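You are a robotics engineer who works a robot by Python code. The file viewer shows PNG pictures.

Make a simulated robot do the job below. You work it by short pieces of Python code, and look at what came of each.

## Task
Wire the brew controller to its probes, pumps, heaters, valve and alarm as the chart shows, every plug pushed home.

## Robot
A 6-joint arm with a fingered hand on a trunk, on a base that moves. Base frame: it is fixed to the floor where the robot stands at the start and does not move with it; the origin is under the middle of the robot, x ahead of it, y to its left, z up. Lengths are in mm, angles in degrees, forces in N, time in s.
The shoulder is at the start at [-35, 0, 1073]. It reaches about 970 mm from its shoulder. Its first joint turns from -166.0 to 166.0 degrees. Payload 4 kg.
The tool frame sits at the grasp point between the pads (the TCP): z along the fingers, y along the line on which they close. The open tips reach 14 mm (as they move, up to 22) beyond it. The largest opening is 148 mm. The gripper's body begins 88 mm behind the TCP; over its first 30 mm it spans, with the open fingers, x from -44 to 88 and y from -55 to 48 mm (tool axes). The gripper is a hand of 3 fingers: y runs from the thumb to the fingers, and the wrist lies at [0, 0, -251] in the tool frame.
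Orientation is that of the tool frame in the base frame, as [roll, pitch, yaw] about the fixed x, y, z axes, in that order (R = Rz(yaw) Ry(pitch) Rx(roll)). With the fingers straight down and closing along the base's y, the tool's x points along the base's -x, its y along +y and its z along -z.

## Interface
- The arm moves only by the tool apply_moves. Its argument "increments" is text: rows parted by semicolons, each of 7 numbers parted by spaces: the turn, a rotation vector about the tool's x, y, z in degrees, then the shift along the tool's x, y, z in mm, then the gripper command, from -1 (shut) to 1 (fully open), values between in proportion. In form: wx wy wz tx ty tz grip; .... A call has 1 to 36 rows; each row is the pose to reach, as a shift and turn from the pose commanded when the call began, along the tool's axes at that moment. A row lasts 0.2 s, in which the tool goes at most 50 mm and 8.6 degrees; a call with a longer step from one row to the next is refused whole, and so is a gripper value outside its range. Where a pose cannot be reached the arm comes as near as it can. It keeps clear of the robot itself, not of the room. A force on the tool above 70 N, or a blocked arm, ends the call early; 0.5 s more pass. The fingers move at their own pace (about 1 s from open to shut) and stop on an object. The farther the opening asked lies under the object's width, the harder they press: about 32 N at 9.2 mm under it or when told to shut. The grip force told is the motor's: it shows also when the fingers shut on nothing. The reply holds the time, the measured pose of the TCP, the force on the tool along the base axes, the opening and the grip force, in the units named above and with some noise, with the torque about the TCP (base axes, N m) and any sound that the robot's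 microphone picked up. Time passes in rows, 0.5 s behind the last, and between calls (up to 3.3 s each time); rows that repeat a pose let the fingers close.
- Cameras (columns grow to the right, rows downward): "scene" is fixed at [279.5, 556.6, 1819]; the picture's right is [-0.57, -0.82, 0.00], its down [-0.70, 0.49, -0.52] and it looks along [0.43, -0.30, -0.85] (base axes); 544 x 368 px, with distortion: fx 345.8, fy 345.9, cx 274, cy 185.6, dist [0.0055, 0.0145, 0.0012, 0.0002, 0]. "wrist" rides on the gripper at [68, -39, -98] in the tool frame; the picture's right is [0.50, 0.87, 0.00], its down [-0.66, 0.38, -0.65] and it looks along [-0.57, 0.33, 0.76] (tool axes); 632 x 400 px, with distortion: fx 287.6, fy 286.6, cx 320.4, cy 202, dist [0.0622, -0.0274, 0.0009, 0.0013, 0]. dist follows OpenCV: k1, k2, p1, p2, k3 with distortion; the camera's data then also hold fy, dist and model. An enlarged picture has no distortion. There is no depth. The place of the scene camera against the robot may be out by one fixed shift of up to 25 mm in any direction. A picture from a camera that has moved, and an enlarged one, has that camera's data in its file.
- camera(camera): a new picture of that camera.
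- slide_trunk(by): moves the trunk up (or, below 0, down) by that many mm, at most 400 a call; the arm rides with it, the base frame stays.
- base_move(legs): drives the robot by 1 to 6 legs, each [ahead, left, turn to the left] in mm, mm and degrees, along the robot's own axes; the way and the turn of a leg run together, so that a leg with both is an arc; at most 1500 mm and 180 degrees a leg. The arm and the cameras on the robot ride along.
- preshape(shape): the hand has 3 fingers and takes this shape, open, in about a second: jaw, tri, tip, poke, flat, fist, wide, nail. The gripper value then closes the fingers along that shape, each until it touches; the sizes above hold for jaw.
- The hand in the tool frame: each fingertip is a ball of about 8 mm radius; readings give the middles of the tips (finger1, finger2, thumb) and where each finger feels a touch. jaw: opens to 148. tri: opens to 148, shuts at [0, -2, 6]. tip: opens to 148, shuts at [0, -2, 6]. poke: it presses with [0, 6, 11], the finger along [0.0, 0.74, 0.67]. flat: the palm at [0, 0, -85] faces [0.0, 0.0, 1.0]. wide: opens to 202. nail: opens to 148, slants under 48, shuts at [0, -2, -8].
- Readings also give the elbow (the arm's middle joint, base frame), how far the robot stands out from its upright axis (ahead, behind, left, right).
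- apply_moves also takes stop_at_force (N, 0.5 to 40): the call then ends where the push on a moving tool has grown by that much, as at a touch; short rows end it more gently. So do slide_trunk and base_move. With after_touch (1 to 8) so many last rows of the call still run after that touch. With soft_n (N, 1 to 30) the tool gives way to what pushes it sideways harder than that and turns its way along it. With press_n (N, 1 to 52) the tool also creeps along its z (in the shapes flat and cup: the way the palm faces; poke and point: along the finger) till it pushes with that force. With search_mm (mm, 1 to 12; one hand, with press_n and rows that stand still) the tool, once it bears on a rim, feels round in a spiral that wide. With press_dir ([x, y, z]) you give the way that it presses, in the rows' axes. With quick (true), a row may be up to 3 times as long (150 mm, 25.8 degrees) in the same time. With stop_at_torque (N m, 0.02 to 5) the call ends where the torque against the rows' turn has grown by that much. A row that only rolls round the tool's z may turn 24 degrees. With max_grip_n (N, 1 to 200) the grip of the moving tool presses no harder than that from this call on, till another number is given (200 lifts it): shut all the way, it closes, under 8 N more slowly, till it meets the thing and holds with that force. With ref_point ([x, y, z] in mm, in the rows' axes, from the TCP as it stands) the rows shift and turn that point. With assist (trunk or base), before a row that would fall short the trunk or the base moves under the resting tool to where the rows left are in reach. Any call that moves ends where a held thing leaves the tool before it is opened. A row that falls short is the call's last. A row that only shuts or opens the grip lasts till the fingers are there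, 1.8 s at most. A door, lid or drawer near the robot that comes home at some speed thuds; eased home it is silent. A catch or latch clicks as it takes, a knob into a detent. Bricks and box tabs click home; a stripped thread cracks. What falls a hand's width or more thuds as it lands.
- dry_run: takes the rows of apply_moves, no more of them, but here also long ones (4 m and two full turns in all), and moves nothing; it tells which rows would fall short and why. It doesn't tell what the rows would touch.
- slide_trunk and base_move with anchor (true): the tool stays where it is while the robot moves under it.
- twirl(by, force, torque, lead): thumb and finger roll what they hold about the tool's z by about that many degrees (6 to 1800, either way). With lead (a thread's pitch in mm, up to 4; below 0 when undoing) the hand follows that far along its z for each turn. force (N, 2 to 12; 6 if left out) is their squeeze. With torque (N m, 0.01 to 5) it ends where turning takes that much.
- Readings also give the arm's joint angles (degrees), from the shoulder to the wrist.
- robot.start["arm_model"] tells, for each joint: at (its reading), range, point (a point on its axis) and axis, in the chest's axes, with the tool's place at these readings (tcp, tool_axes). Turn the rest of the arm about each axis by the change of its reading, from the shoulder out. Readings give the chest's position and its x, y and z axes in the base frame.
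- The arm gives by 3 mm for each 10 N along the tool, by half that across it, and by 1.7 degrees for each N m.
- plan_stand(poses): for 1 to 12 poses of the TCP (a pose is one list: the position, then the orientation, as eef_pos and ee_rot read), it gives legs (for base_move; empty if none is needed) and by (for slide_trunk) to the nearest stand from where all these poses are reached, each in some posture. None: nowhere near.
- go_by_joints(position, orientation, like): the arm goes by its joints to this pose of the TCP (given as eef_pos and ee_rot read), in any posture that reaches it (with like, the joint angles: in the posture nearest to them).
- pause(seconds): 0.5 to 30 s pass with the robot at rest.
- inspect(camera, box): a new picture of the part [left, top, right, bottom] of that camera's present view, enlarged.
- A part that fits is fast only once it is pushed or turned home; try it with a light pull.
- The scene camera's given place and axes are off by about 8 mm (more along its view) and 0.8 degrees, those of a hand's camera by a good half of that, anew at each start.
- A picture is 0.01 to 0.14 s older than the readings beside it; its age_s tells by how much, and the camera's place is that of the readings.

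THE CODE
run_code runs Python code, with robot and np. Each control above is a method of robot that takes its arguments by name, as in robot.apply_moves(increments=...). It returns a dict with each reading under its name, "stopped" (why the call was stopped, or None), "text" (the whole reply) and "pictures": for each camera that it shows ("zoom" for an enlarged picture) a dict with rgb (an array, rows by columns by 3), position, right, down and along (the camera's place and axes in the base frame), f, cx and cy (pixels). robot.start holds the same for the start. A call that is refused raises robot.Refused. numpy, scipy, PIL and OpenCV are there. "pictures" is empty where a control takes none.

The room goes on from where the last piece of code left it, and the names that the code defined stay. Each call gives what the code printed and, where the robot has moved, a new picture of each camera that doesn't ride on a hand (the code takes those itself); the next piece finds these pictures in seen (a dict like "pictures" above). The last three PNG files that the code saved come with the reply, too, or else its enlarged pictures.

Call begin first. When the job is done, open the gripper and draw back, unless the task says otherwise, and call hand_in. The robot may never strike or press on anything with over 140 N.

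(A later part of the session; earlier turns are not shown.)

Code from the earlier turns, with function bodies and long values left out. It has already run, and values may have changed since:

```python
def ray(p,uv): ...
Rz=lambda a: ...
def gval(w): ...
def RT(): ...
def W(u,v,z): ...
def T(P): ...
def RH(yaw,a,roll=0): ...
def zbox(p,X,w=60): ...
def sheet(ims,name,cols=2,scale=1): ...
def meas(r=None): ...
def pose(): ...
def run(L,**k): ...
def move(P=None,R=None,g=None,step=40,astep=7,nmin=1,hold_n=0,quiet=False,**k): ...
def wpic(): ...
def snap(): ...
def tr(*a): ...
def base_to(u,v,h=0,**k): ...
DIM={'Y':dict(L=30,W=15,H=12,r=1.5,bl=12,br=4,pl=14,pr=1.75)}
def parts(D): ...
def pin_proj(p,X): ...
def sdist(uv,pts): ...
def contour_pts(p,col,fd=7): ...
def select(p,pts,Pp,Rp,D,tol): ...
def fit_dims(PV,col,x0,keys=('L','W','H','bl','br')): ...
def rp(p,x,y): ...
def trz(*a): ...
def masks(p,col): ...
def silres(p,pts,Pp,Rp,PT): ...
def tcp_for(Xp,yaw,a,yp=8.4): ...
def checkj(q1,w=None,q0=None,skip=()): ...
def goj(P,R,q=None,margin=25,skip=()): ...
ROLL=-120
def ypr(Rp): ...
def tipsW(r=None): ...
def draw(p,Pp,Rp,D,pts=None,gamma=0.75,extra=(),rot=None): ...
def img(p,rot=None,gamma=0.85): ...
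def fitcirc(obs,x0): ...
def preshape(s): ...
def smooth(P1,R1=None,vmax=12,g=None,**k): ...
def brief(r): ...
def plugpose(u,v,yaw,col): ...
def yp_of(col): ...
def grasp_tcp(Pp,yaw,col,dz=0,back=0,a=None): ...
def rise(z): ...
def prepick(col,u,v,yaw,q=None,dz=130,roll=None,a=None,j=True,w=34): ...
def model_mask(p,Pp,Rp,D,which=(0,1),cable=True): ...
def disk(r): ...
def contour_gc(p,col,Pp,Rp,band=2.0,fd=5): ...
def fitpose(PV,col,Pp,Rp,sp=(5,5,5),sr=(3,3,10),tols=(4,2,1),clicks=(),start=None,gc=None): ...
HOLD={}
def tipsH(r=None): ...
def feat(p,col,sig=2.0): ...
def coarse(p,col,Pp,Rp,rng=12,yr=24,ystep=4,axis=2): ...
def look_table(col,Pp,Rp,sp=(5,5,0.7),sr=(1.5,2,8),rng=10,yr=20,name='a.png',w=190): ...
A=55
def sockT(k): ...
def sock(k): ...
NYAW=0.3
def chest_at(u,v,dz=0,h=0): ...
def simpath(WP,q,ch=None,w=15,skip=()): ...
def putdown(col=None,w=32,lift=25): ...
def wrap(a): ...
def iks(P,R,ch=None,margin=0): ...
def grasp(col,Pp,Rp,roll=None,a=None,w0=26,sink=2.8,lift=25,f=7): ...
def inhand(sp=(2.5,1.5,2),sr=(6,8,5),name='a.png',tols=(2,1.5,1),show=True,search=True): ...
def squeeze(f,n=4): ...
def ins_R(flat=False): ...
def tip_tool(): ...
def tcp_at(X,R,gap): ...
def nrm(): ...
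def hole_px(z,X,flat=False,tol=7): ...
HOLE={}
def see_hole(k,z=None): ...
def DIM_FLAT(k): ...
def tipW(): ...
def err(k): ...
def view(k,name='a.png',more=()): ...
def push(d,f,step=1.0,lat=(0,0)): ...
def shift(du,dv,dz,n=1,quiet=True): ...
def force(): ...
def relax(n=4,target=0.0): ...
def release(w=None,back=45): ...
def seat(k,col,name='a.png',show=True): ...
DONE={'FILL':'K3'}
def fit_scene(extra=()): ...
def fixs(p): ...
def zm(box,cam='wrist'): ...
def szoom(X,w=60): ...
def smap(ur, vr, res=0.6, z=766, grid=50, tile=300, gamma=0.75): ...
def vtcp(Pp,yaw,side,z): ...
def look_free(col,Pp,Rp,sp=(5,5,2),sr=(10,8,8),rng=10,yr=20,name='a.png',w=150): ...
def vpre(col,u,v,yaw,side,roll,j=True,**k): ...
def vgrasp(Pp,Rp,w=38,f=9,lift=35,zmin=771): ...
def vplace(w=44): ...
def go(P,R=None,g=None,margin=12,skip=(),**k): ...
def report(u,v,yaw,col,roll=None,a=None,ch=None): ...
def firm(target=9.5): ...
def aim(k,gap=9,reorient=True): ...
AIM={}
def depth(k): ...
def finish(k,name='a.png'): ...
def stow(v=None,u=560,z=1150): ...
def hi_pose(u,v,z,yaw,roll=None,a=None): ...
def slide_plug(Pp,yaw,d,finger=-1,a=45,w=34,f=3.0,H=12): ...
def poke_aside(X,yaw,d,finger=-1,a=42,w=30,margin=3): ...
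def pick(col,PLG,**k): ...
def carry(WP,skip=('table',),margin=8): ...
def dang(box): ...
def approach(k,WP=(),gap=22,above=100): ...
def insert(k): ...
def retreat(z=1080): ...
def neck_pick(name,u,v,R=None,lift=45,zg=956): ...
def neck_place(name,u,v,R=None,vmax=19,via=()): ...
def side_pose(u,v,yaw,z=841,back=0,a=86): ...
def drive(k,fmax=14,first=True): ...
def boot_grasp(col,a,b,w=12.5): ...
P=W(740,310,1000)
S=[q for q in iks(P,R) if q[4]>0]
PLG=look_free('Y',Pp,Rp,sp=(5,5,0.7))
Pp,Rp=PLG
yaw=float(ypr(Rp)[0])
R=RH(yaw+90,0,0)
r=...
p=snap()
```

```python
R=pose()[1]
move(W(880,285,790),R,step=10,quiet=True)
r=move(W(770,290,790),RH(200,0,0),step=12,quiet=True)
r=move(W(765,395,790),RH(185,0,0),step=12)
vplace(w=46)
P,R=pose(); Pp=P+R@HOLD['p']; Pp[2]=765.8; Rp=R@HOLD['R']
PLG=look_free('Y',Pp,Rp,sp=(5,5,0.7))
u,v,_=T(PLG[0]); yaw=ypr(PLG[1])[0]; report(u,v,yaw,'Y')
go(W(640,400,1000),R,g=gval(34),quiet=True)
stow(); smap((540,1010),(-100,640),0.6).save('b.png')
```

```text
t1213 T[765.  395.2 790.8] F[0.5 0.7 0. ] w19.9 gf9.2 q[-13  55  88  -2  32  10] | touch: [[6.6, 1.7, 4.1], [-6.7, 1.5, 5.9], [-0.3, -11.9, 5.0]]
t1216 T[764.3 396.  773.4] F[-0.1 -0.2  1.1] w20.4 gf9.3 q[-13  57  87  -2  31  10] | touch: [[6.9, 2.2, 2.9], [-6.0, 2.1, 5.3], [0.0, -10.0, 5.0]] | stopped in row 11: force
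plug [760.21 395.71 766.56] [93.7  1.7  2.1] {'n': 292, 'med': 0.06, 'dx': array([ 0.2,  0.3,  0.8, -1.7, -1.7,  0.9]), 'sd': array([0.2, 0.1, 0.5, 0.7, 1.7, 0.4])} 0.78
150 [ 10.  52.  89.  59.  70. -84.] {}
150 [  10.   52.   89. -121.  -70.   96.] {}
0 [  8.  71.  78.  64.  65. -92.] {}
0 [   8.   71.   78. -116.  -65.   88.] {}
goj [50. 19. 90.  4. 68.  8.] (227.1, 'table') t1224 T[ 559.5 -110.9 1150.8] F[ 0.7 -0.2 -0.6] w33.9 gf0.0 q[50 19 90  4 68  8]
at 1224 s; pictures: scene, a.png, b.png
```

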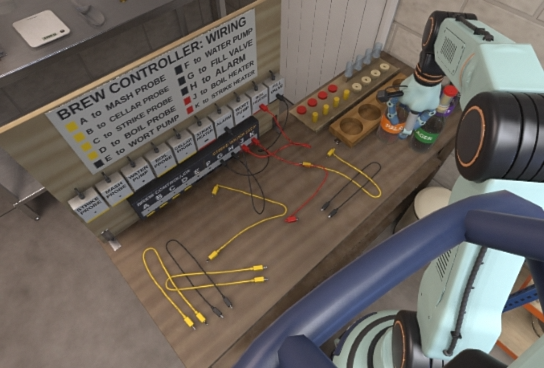

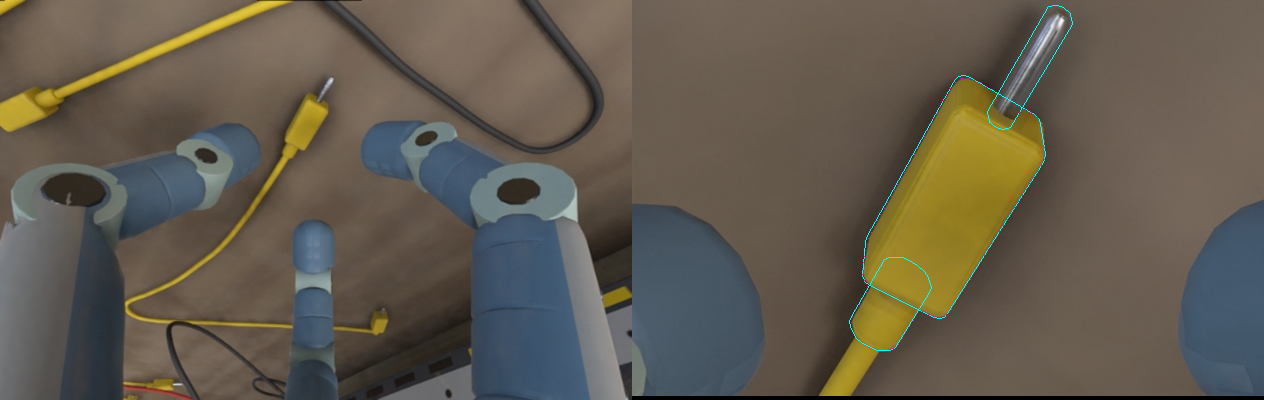

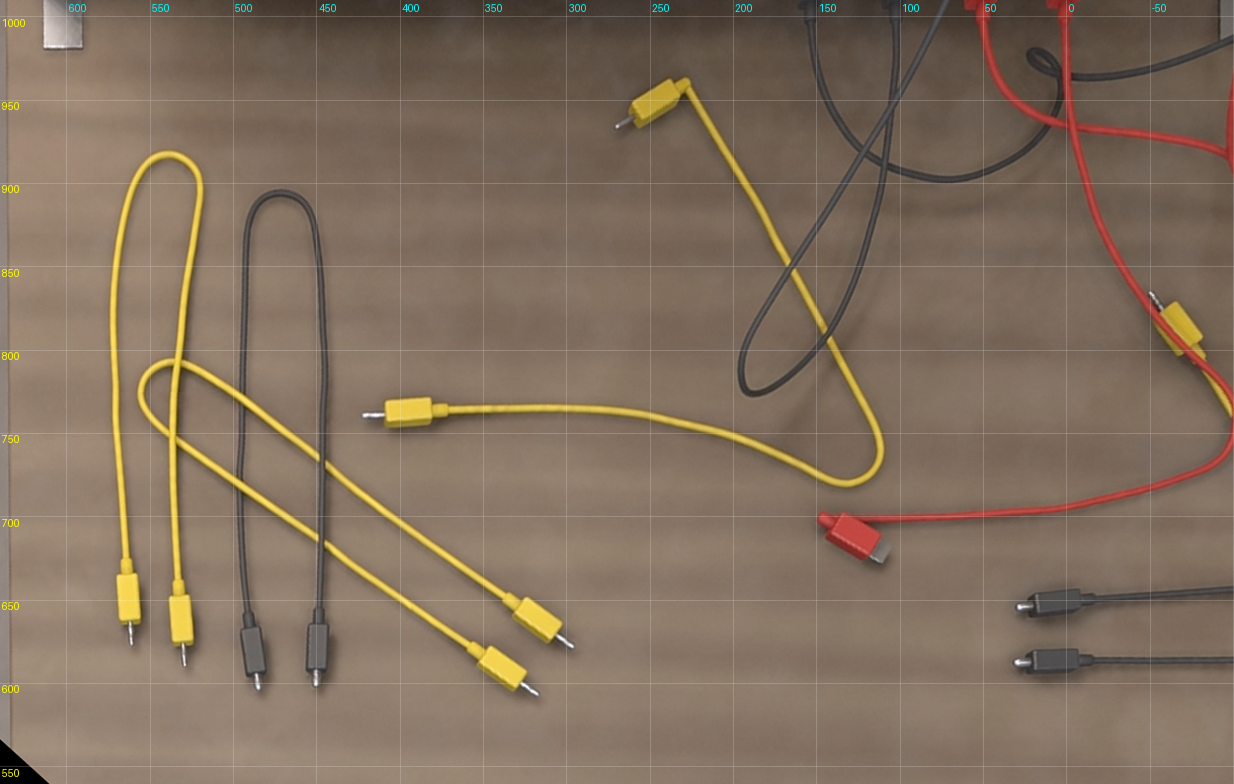

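```python
base_to(231,380)
report(760.2,395.7,94,'Y')
hi_pose(720,420,1000,85)
PLG=prepick('Y',760.2,395.7,94,j=False,dz=90)
```

```text
base [230.8 377.8   0. ] None t1226 T[ 558.    -1.9 1150.6] F[ 0.4 -1.2  0.2] w33.9 gf0.1 q[50 19 90  4 68  9]
150 [ 20.  56.  80.  51.  78. -84.] {}
150 [  20.   56.   80. -129.  -78.   96.] {}
0 [ 19.  74.  70.  54.  72. -90.] {}
0 [  19.   74.   70. -126.  -72.   90.] {}
goj [  19.   39.  103. -120.  -70.   95.] (95.1, 'panel') t1230 T[720.6 420.1 999.7] F[-0.3 -0.4  0. ] w33.9 gf0.0 q[  19   39  102 -120  -70   95]
t1233 T[761.4 379.  798.6] F[-0.3 -0.1  0.5] w33.9 gf0.1 q[  20   72   71 -127  -73   90]
plug [760.43 394.84 766.94] [94.4 -0.4 -0.1] {'n': 192, 'med': 0.08, 'dx': array([-0.7,  0.5,  1.1, -0.1, -0.4,  0.4]), 'sd': array([0.3, 0.3, 0.5, 1.1, 1.1, 0.6])} 0.69
at 1233 s; pictures: scene, a.png
```

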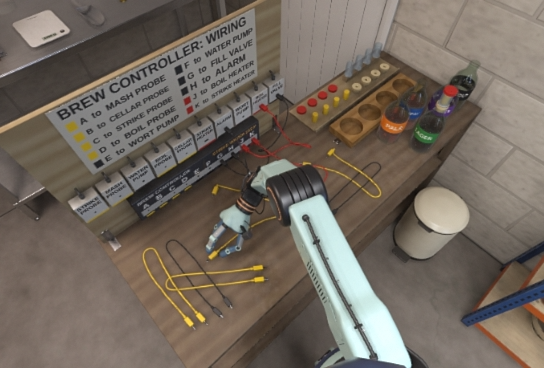

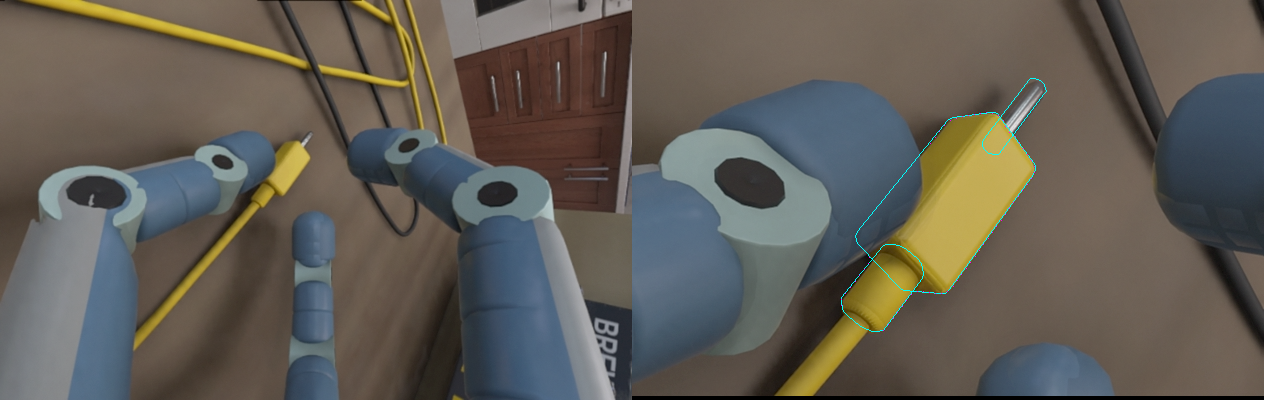

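```python
pick('Y',PLG)
carry([(W(760,480,900),RH(90,A,ROLL)),(W(760,540,1080),RH(80,A,ROLL)),(W(740,470,1230),RH(70,A,ROLL))])
ims=[img(szoom(W(820,300,800),200),False),img(wpic(),False)]; sheet(ims,'b.png')
```

```text
t1236 T[761.  388.9 780.3] F[-0.4 -0.7  0.7] w25.1 gf0.1 q[  19   74   69 -126  -72   90] | touch: [-, -, [-5.8, -22.0, 15.0]] | stopped in row 7: force
touch 1.1 above expected
t1238 T[761.1 389.3 779.7] F[ 0.1 -0.  -0.4] w18.5 gf5.7 q[  19   74   69 -126  -72   90] | touch: [-, [-8.2, 1.9, 3.9], [-3.3, -10.0, 5.2]]
t1239 T[761.7 388.4 803.9] F[-0.   0.6  0.4] w16.8 gf7.2 q[  19   71   72 -126  -73   91] | touch: [-, [-7.6, 2.1, 4.1], [-1.9, -9.4, 5.0]]
[[  2.66   0.19   2.93]
 [  0.32 -11.54  -7.04]
 [ -0.24  12.79  -9.41]]
in hand: centre [  7.13   0.26 -11.91] ypr [ 1.8 -0.7 -5. ] {'n': 110, 'med': 0.05, 'dx': array([ 1.1,  0.2, -2.5, -4.9, -0.3,  1.7]), 'sd': array([0.4, 0.4, 0.6, 2.2, 2.2, 1.2])}
firm max 10 t1240 T[761.6 388.4 803.7] F[ 0.3  0.1 -0.1] w15.4 gf9.7 q[  19   71   72 -126  -73   91] | touch: [[-3.9, 3.3, 5.7], [-8.2, 2.5, 4.3], [-2.2, -9.5, 5.1]]
[[1.6, -0.1, 2.3], [0.8, -11.0, -6.2], [0.0, 11.7, -8.5]]
in hand: centre [  7.28  -0.04 -12.25] ypr [ 2.8 -1.1 -5.2] {'n': 115, 'med': 0.04, 'dx': array([ 0.1, -0.3, -0.4, -0.1, -0.5,  1. ]), 'sd': array([0.4, 0.4, 0.7, 2.3, 2.2, 1.1])}
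{'q': [[11, 54, 90, -117, -66, 93], [5, 29, 102, -112, -62, 111], [13, 12, 103, -118, -69, 128]], 'worst': (147.9, 'panel'), 'm5': 62, 'dq': 5, 'err': 0.0}
t1247 T[ 738.4  468.7 1230.8] F[ 0.2 -0.5 -0.2] w15.1 gf9.5 q[  14   11  103 -118  -69  128] | touch: [-, [-8.1, 1.7, 3.9], [-2.0, -10.3, 5.3]]
at 1247 s; pictures: scene, a.png, b.png
```

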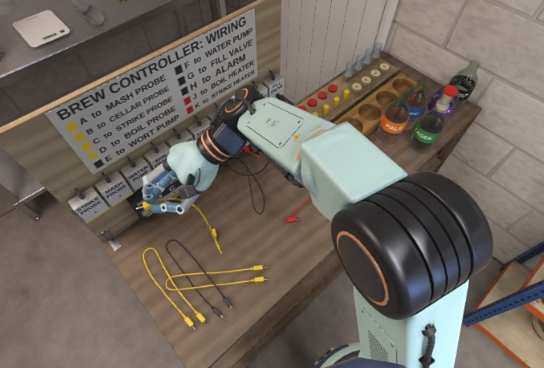

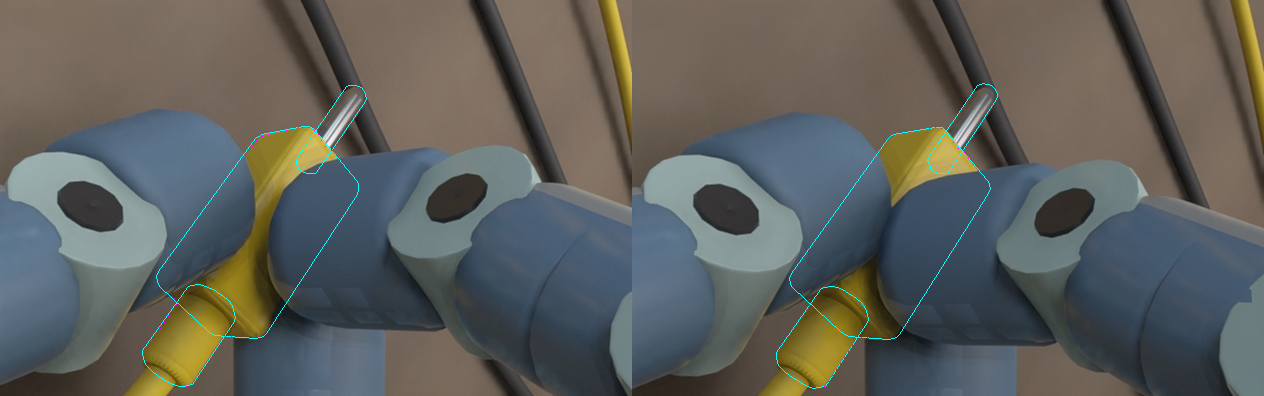

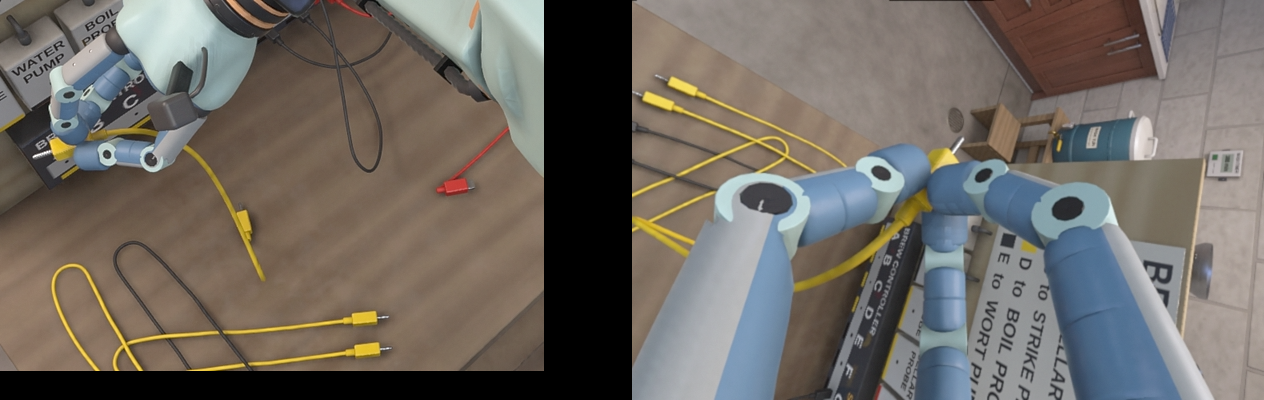

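```python
carry([(W(660,340,1250),RH(55,A,ROLL))])
smap((540,1010),(0,640),0.7).save('a.png'); img(wpic(),False).save('b.png')
```

```text
{'q': [[35, 0, 116, -118, -74, 125]], 'worst': (263.9, 'board'), 'm5': 69, 'dq': 4, 'err': 0.0}
t1249 T[ 658.7  340.8 1251. ] F[ 0.   0.1 -0.3] w15.1 gf10.0 q[  34    0  116 -118  -74  124] | touch: [-, [-8.2, 2.7, 4.2], [-1.7, -9.5, 4.8]]
at 1250 s; pictures: scene, a.png, b.png
```

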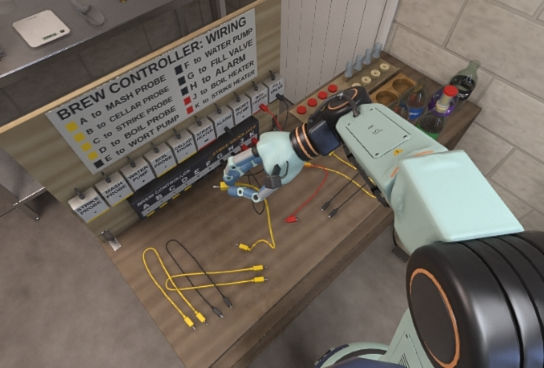

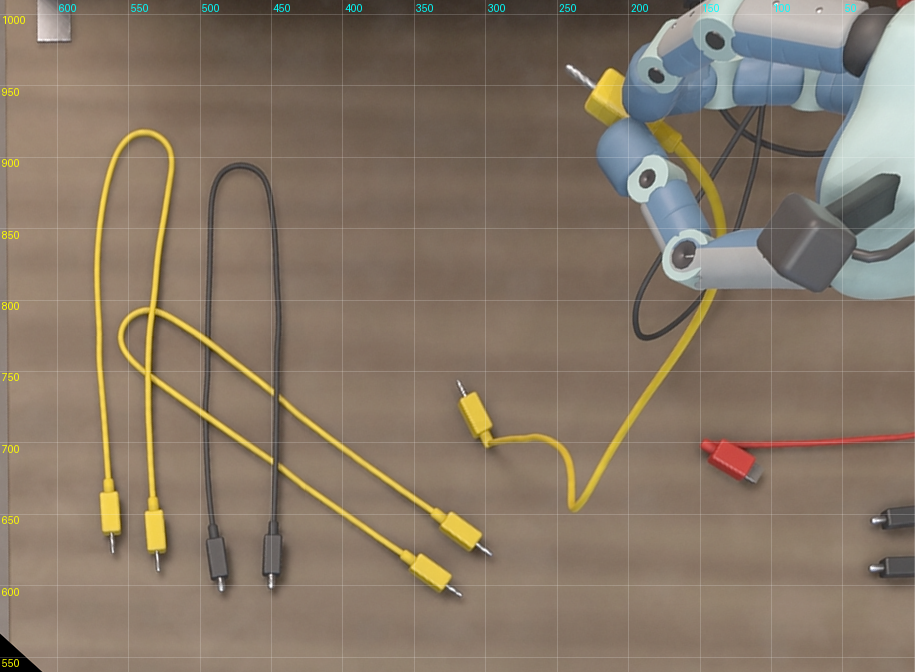

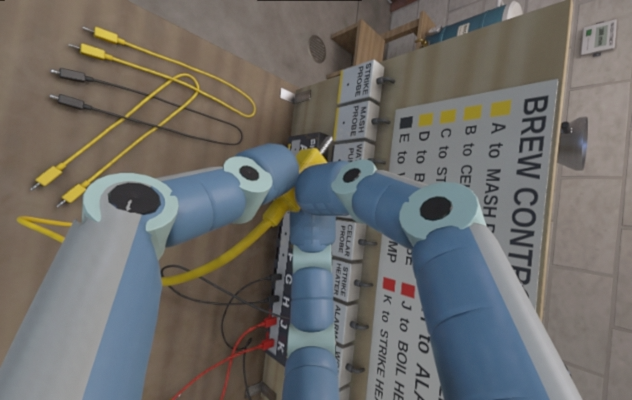

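```python
carry([(W(690,260,1130),RH(35,A,ROLL)),(W(780,255,1030),RH(15,A,ROLL))])
im=inhand(show=False)
approach('D',[(W(860,305,960),RH(5,A,ROLL))],above=70)
```

```text
{'q': [[39, 11, 125, -102, -56, 109], [26, 25, 124, -61, -40, 89]], 'worst': (192.5, 'panel'), 'm5': 40, 'dq': 10, 'err': 0.0}
t1254 T[ 781.2  254.3 1028.6] F[-0.1  0.  -0.6] w15.1 gf10.3 q[ 26  25 124 -60 -40  89] | touch: [-, [-8.0, 2.1, 4.1], [-3.1, -10.6, 5.1]]
in hand: centre [  7.83   0.72 -12.06] ypr [ 2.9 -5.6 -4.6] {'n': 109, 'med': 0.07, 'dx': array([ 0.6,  0.7,  0.2,  0.5, -4.5, -0.3]), 'sd': array([0.5, 0.4, 0.7, 2.3, 2.4, 1.1])}
{'q': [[12, 38, 115, -25, -35, 72], [6, 47, 99, -6, -21, 64], [5, 57, 93, -5, -24, 63]], 'worst': (33.7, 'panel'), 'm5': 21, 'dq': 9, 'err': 0.0}
t1258 T[937.4 319.9 840.9] F[-0.6 -0.3 -0.3] w15.2 gf9.5 q[  5  58  93  -5 -25  63] | touch: [-, [-7.4, 1.8, 4.3], [-3.1, -9.9, 5.8]]
in hand: centre [  7.8    0.59 -11.95] ypr [ 3.3 -6.9 -4.6] {'n': 107, 'med': 0.05, 'dx': array([-0. , -0.1,  0.1,  0.1, -1.4,  0.2]), 'sd': array([0.4, 0.4, 0.7, 2.2, 2.3, 1.1])}
hole D [-0.    0.76  0.04] area 10.1
at 1258 s; pictures: scene, b.png
```

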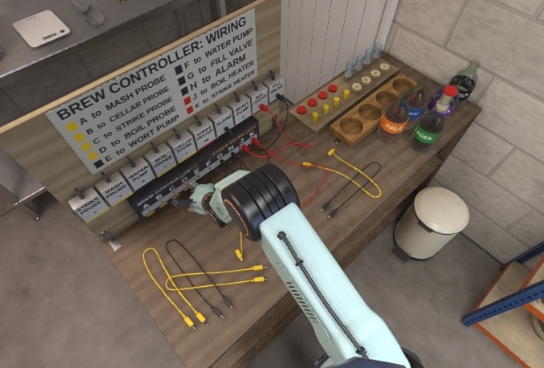

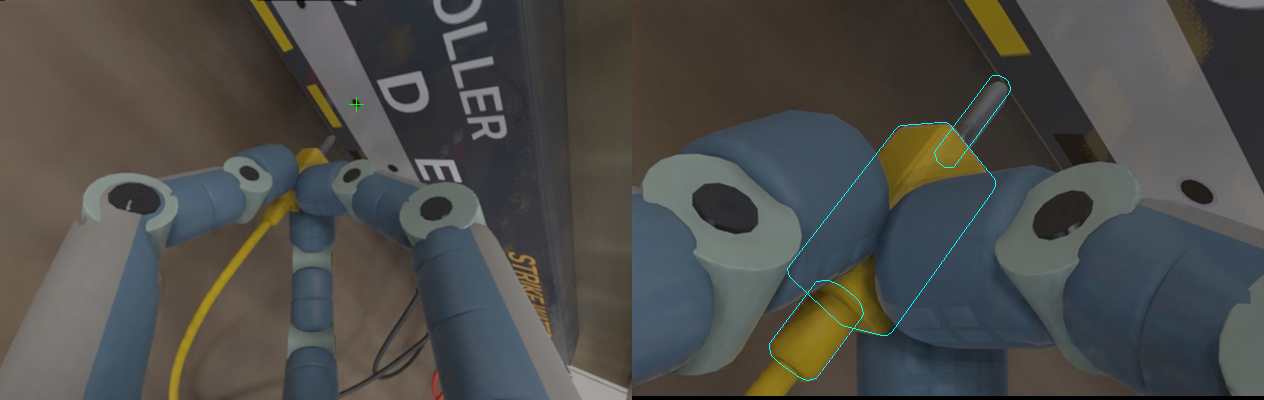

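```python
ok=insert('D'); print(ok)
```

```text
in hand: centre [  7.79   0.48 -12.29] ypr [ 1.8 -7.3 -6. ] {'n': 102, 'med': 0.05, 'dx': array([-0.1, -0.1, -0.3, -1.6, -0.3, -1.4]), 'sd': array([0.3, 0.2, 0.5, 1.8, 1.4, 0.7])}
hole D [ 0.   -0.24 -0.22] area 8.0
aim err [ 9.07 -0.15  0.06]
t1263 T[959.5 320.1 842.2] F[-2.6 -0.6  0.1] w14.3 gf10.4 q[  5  59  86  -5 -18  64] | touch: [[-3.4, 3.0, 7.3], [-8.6, 1.3, 3.8], [-2.6, -9.0, 5.1]] | stopped in row 9: force
touch d-0.4 ; d0.1 F4.1/0.2/0.5 ; d1.1 F5.8/0.7/0.8 ; BLOCKED
False
at 1265 s; pictures: scene, a.png
```

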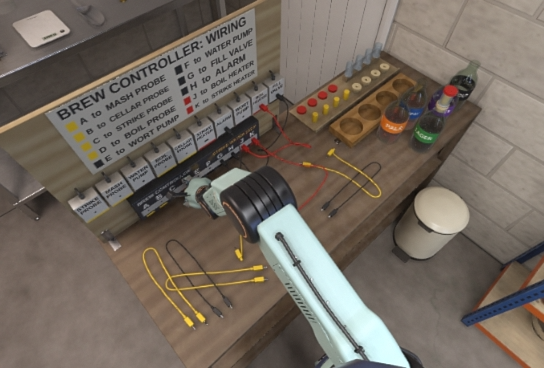

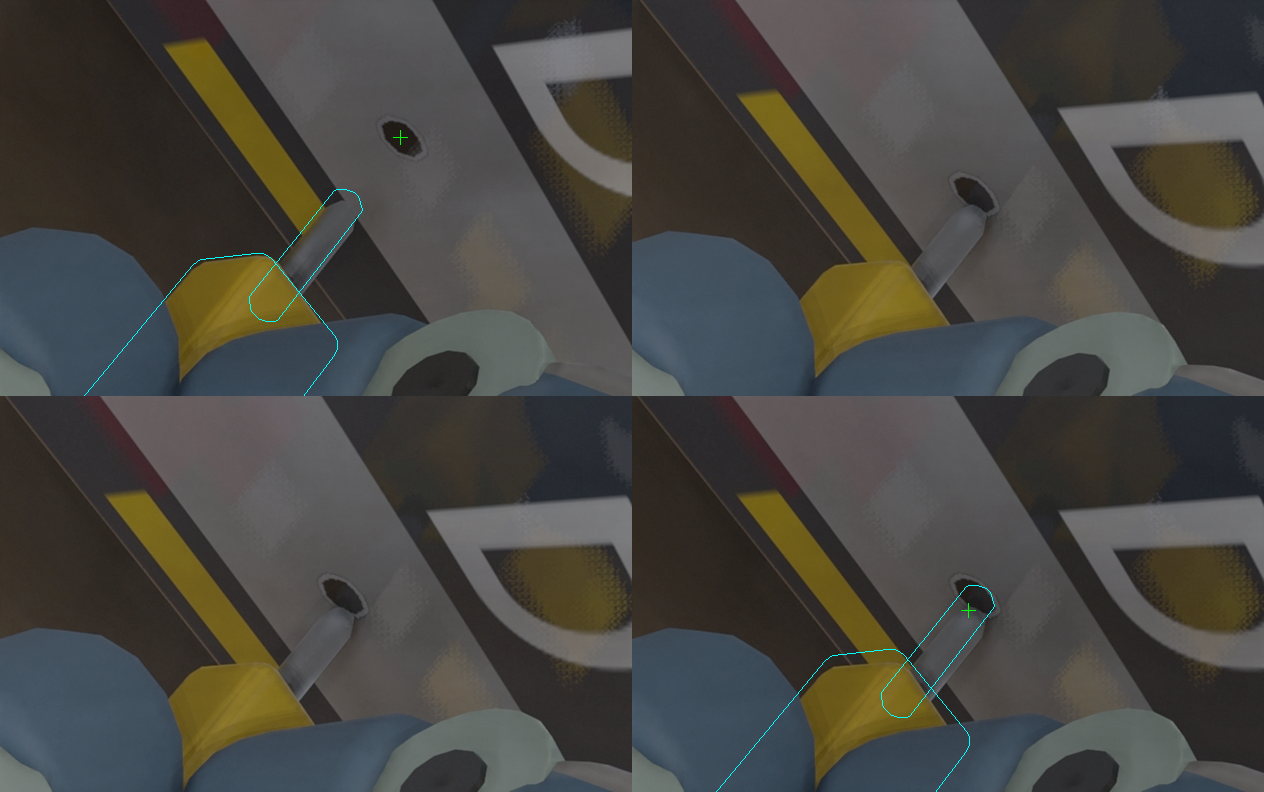

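```python
def retry(k,dv,dz,fmax=14):
    pl=DIM[HOLD['col']]['pl']; d=depth(k); f=-force()[0]
    shift(-(3+0.45*f),0,0,n=1); shift(0,dv,dz,n=2); v0=view(k,None)
    r=push(3+pl-3,2.5); d=depth(k); print('touch d%.1f'%d); AIM['touch']=view(k,None)[0]
    if d<1.2: sheet([v0[1],AIM['touch']],'a.png'); return False
    if drive(k,fmax,first=False): finish(k); return True
    view(k,more=[v0[1],AIM['touch']]); return False
print(retry('D',1.4,1.3))
```

```text
t1268 T[963.9 321.5 842.9] F[-0.6  0.4  0.8] w15.2 gf9.7 q[  5  59  86  -5 -18  64] | touch: [[-3.7, 3.8, 6.9], [-9.0, 1.7, 4.3], [-3.1, -8.9, 4.6]] | stopped in row 8: force
touch d4.0
d4.3 F2.9/0.0/-0.1 ; d3.7 F5.1/0.5/0.7 ; d5.5 F7.1/0.4/0.7 ; d8.1 F7.7/0.1/0.9 ; d8.1 F9.8/0.4/0.7 ; d9.6 F12.3/-0.6/0.4 ; d12.0 F12.5/0.6/0.3 ; d12.8 F12.3/-0.3/-0.4 ; d14.7 F12.5/0.9/0.1 ; d15.7 F12.0/0.6/-0.5 ; d19.3 F11.6/-0.4/-0.4 ; d19.8 F12.3/-0.4/-0.1 ; d20.4 F15.9/-0.7/1.2
False
at 1278 s; pictures: scene, a.png
```

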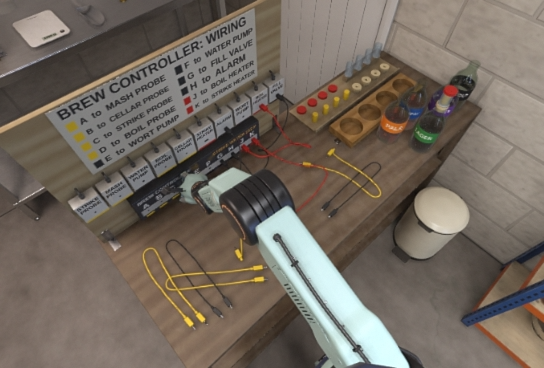

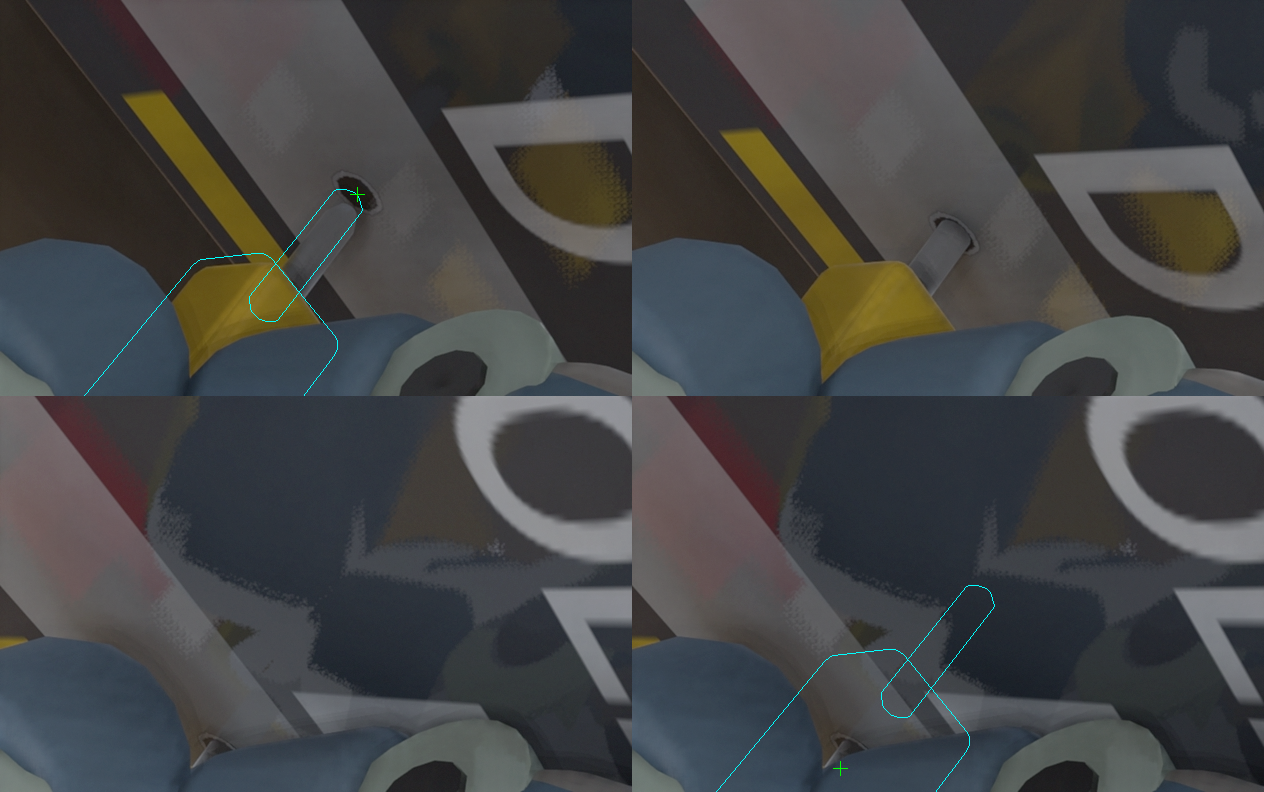

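```python
def see_stuck(k,col,out=7,name='a.png'):
    D=DIM[col]; X=HOLE[k]; Pp=X-nrm()*(D['L']/2+out); Rp=RT()@Rz(NYAW); p=snap(); z=zm(zbox(p,Pp,150))
    Rq,sh,sc=coarse(z,col,Pp,Rp,6,12,4,axis=1); o,d=ray(z,pin_proj(z,Pp[None])[0]+sh); st=(o+d*np.linalg.norm(Pp-o),Rq)
    a,b,S,info=fitpose([z],col,Pp,Rp,sp=(4,2,2.5),sr=(15,10,8),tols=(3,2,1.5,1),start=st); print('stuck',T(a)-T(X),ypr(b),info,'tip',T(a+b@[D['L']/2+D['pl'],0,0])-T(X))
    sheet([img(z,False,0.7),draw(z,a,b,D,S[0],rot=False)],name); return a,b
def let_go(col):
    print(relax().round(1)); W_=DIM[col]['W']; P,R=pose()
    run([(P,R,gval(W_+6)),(P,R,gval(W_+17)),(P,R,gval(W_+17)),(P,R,gval(W_+17))],max_grip_n=6)
    X=HOLE[KEY[0]]; R2=RT()@Rz(NYAW)@RT().T@RH(0,A,ROLL); P,R=pose()
    move(P+W(-8,0,10),R,step=6,quiet=True); move(X+W(-52,0,27),R2,step=8,astep=3,quiet=True)
KEY=['D']; let_go('Y'); a,b=see_stuck('D','Y',9)
```

```text
[ 1.1 -0.4 -0.6]
stuck [-20.96  -0.3   -0.52] [ 0.9 -0.7 -6.8] {'n': 220, 'med': 0.06, 'dx': array([ 1.7, -0.2, -0.5, -6.8, -0.7,  0.6]), 'sd': array([0.6, 0.5, 0.8, 1.2, 1.6, 0.8])} tip [ 6.54  0.13 -0.19]
at 1286 s; pictures: scene, a.png
```

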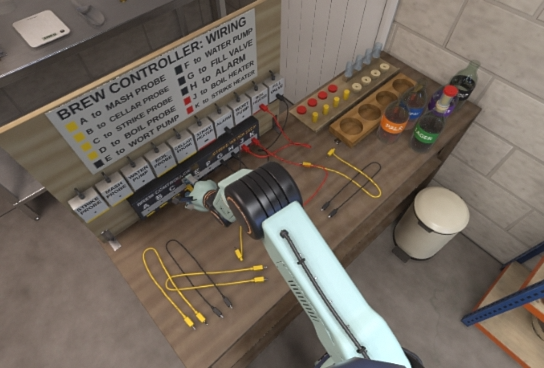

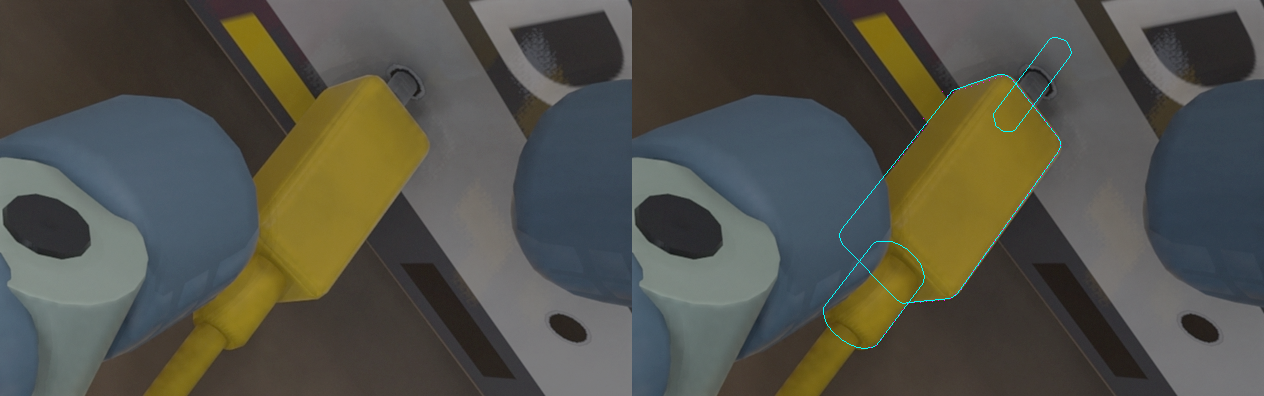

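```python
def boot_push(k,col,a,b,fmax=22,w=11):
    if not boot_grasp(col,a,b,w): return False
    P,R=pose(); Xb=P+R@(HOLD['p']+HOLD['R']@np.array([-21.,0,0])); e=Rz(-NYAW)@T(HOLE[k]-Xb); print('rear off axis',e.round(1))
    if np.hypot(e[1],e[2])>1.5: shift(0.5,e[1]/2,e[2]/2,n=1); shift(0.5,e[1]/2,e[2]/2,n=1)
    im0=img(zm([222,90,412,210]),False,0.7)
    ok=drive(k,fmax=fmax,first=False); im1=img(zm([222,90,412,210]),False,0.7); print(tipsH().round(1).tolist())
    if ok:
        relax(); release(); DONE[k]=col; sheet([im0,im1]+seat(k,col,show=False),'a.png')
    else: sheet([im0,im1],'a.png')
    return ok
print(boot_push('D','Y',a,b))
```

```text
t1288 T[951.7 319.9 839.5] F[ 0.2 -0.1 -0.6] w29.6 gf0.0 q[  6  60  91 -12 -32  67]
t1290 T[951.  319.5 836.6] F[-0.2 -0.1  0.2] w10.9 gf2.8 q[  6  61  91 -12 -32  67] | touch: [[1.4, 3.7, 9.7], [-7.0, -1.0, 5.2], [-3.2, -6.0, 5.2]]
[[6.2, -0.3, 3.3], [2.0, -10.0, -6.6], [1.4, 8.8, -6.9]]
rear off axis [42.   0.4  0.8]
d8.7 F1.4/0.0/-0.2 ; d9.1 F3.7/0.6/0.4 ; d12.0 F5.0/0.3/0.6 ; d11.5 F5.9/0.3/0.8 ; d14.9 F0.5/0.7/0.0 ; d18.6 F1.9/0.2/0.3 ; d18.8 F1.2/0.2/-0.0 ; d20.8 F1.1/0.7/-0.3 ; d22.7 F2.1/0.1/0.2 ; d23.9 F2.3/0.7/0.2 ; d26.8 F2.0/0.6/-0.0 ; d28.6 F2.5/0.3/0.3 ; d30.0 F2.6/1.2/0.4 ; d31.8 F3.9/0.9/0.4
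[[10.6, 0.3, 5.7], [0.7, -13.6, -9.5], [1.1, 12.1, -9.2]]
False
at 1301 s; pictures: scene, a.png
```

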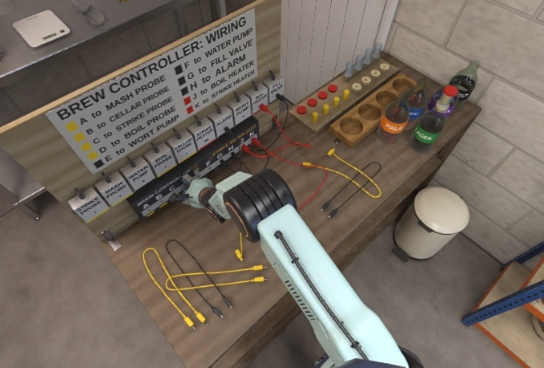

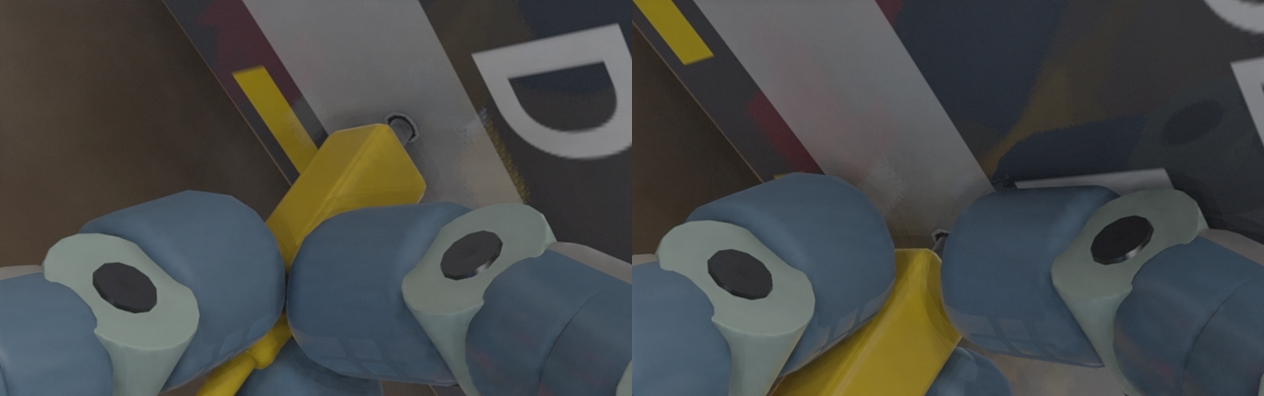

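```python
let_go('Y'); a,b=see_stuck('D','Y',7,name='b.png')
def boot_grasp(col,a,b,w=9.5,low=2.0):
    D=DIM[col]; R=RT()@Rz(NYAW)@RT().T@RH(0,A,ROLL); F=RT()@Rz(NYAW); M=F.T@R
    Xb=a+b@np.array([-D['L']/2-7.5,0,0]); P=Xb-F@np.array([1.0,0,-8.3+low])
    move(P+F@np.array([-2,0,14]),R,g=gval(30),step=8,astep=3,quiet=True,hold_n=1,max_grip_n=6)
    r=move(P+F@np.array([-1,0,2.5]),R,step=3,stop_at_force=2,quiet=True)
    if r['stopped']: print(brief(r)); return False
    r=run([(P+F@np.array([-1,0,1.5]),R,gval(24)),(P+F@np.array([-0.5,0,0.7]),R,gval(18)),(P,R,gval(14))]+[(P,R,gval(w))]*4,max_grip_n=200); print(brief(r),force().round(1))
    P,R=pose(); HOLD.update(col=col,M=M,p=R.T@(a-P),R=R.T@b); print(tipsH().round(1).tolist()); return True
boot_grasp('Y',a,b)
sheet([img(zm([222,90,412,210]),False,0.7),img(szoom(W(960,320,830),50),False)],'a.png')
```

```text
[-0.9  0.2  0.1]
stuck [-20.85  -1.29  -1.31] [ 2.9 -1.7 -0.5] {'n': 290, 'med': 0.07, 'dx': array([-0.2, -1.2, -1.3, -0.4, -1.7,  2.6]), 'sd': array([0.4, 0.3, 0.6, 1.3, 1.1, 0.7])} tip [ 6.6   0.12 -0.48]
t1312 T[950.  317.8 833.6] F[-2.5  0.1  3.3] w11.3 gf8.6 q[  6  61  91 -10 -32  65] | touch: [-, -, [-2.0, -4.4, 4.7]] [-2.5  0.1  3.3]
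[[3.2, 0.8, 3.7], [1.5, -7.9, -3.6], [0.9, 8.8, -6.4]]
at 1312 s; pictures: scene, b.png, a.png
```

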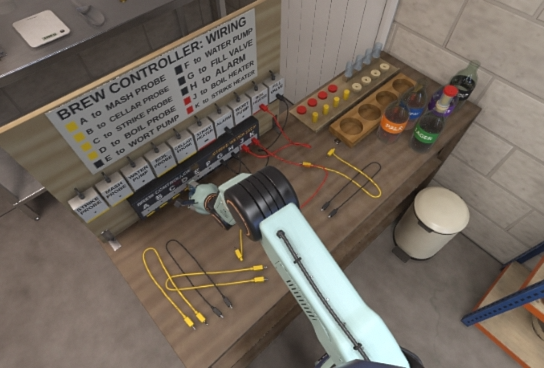

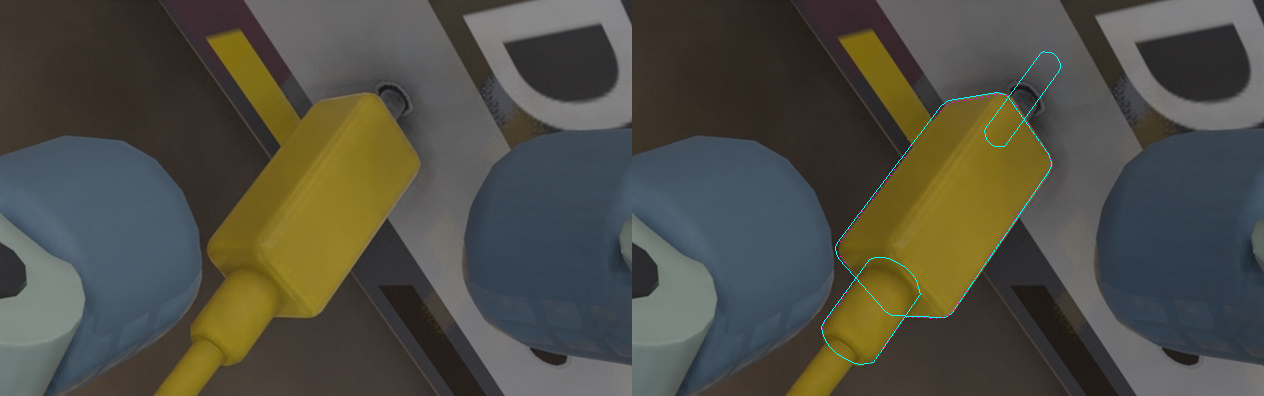

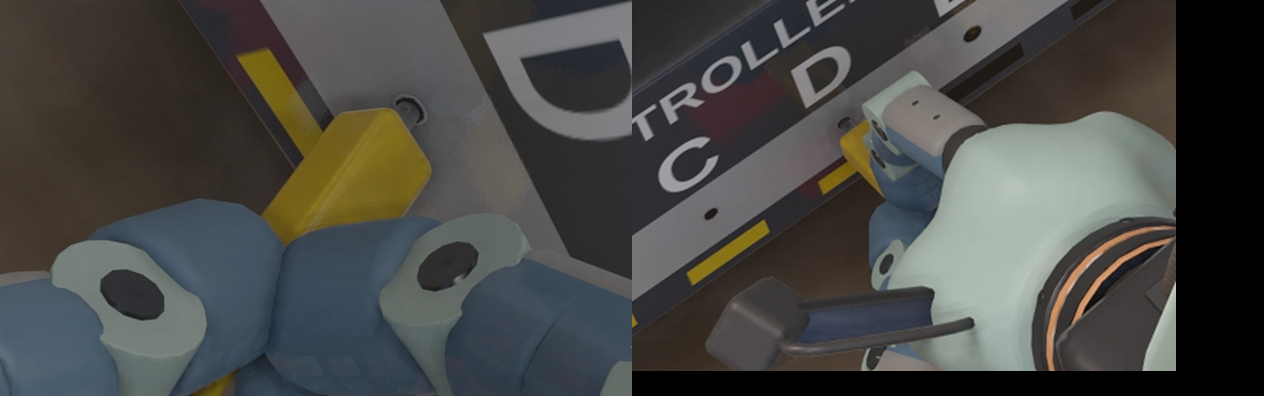

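```python
def ram(k,fmax=24,n=11,step=1.8):
    log=[]; snap_=False; peak=0; P0=meas()[0]; after=0
    for i in range(n):
        f=force()
        if np.hypot(f[1],f[2])>1.5: shift(0,*np.clip(f[1:]*0.35,-1.5,1.5),n=0)
        after+=snap_; r=shift(step,0,0,n=2); f=force(); h='heard' in r['text']; snap_|=h; peak=max(peak,-f[0])
        log.append('x%.1f F%.1f/%.1f/%.1f g%.0f%s'%((meas()[0]-P0)@nrm(),-f[0],f[1],f[2],r['grip_force'],' SNAP' if h else ''))
        if r['stopped'] or -f[0]>fmax or (snap_ and (-f[0]>13 or after>=2)): break
    print(' ; '.join(log)); return snap_
shift(0,0.5,1.8,n=2); print(force().round(1))
ok=ram('D'); print(tipsH().round(1).tolist())
sheet([img(zm([222,90,412,210]),False,0.7),img(szoom(W(960,320,830),50),False)],'a.png')
```

```text
[-3.5  0.3  1.9]
x3.1 F2.6/0.3/1.5 g0 ; x3.8 F4.6/-0.2/1.0 g0 ; x4.8 F7.3/-0.7/2.1 g1 ; x5.8 F9.6/0.4/1.1 g3 ; x6.2 F12.7/0.7/1.7 g1 ; x6.4 F12.2/0.8/1.9 g1 ; x10.6 F10.1/0.4/1.4 g1 SNAP ; x11.2 F13.6/0.8/2.9 g0
[[11.0, 0.9, 5.6], [1.6, -8.8, -8.6], [0.6, 10.7, -8.8]]
at 1322 s; pictures: scene, a.png
```

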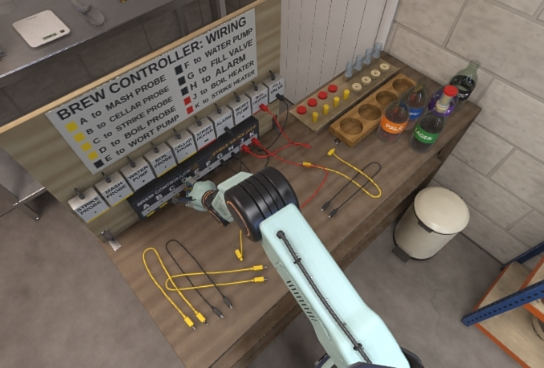

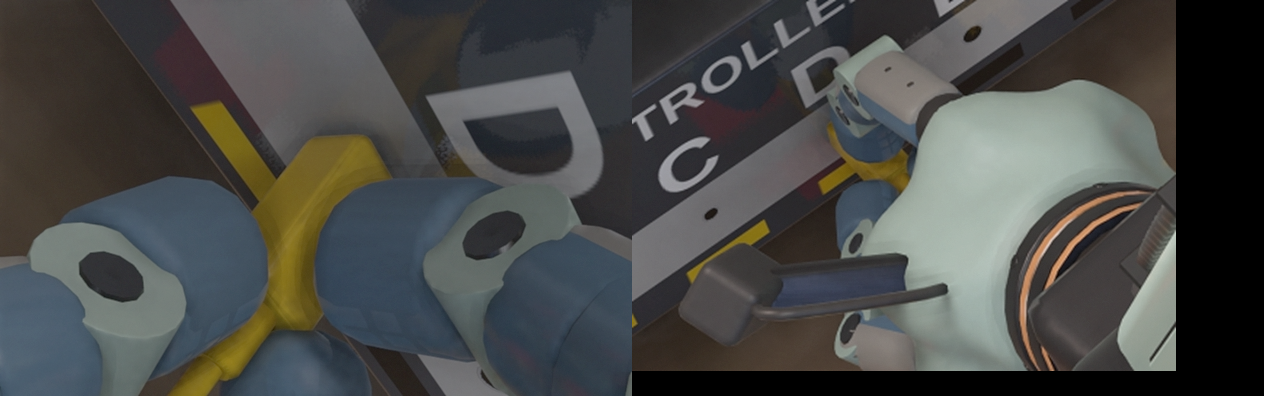

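```python
print(relax().round(1)); release(); DONE['D']='Y'; seat('D','Y')
```

```text
[-0.4 -0.1  0.1]
t1328 T[922.7 318.8 869.1] F[ 0.2  0.8 -0.1] w29.6 gf0.0 q[  7  54  99 -11 -34  66]
seat gap 2.7 [ 0.7 -0.7  2.2] {'n': 290, 'med': 0.12, 'dx': array([-2.7, -0.2, -0.9,  2.2, -0.7,  0.5]), 'sd': array([0.4, 0.2, 0.5, 1.2, 0.8, 0.4])}
at 1329 s; pictures: scene, a.png
```

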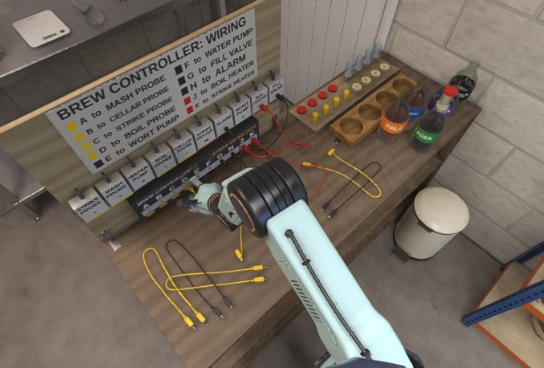

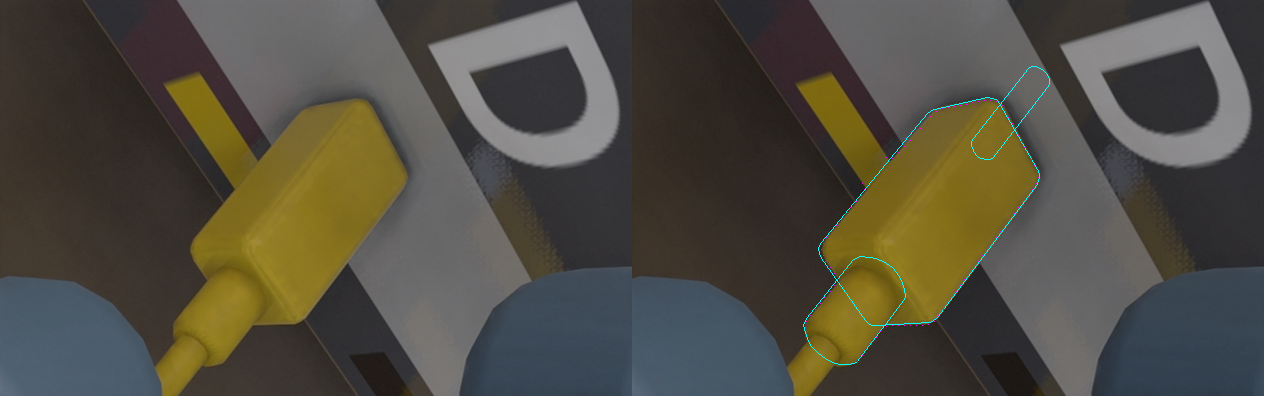

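```python
R=RH(0,A,ROLL)
go(W(925,320,960),R,g=gval(12),margin=5,quiet=True)
go(W(955,305,1010),R,margin=5,quiet=True)
p=snap(); print(T(p['position']))
ims=[img(zm(zbox(p,sock(k)-nrm()*6,55)),False,0.6) for k in ('D','G')]
sheet(ims+[img(p,False)],'a.png')
```

```text
[ 906.21  367.5  1095.04]
at 1331 s; pictures: scene, a.png
```

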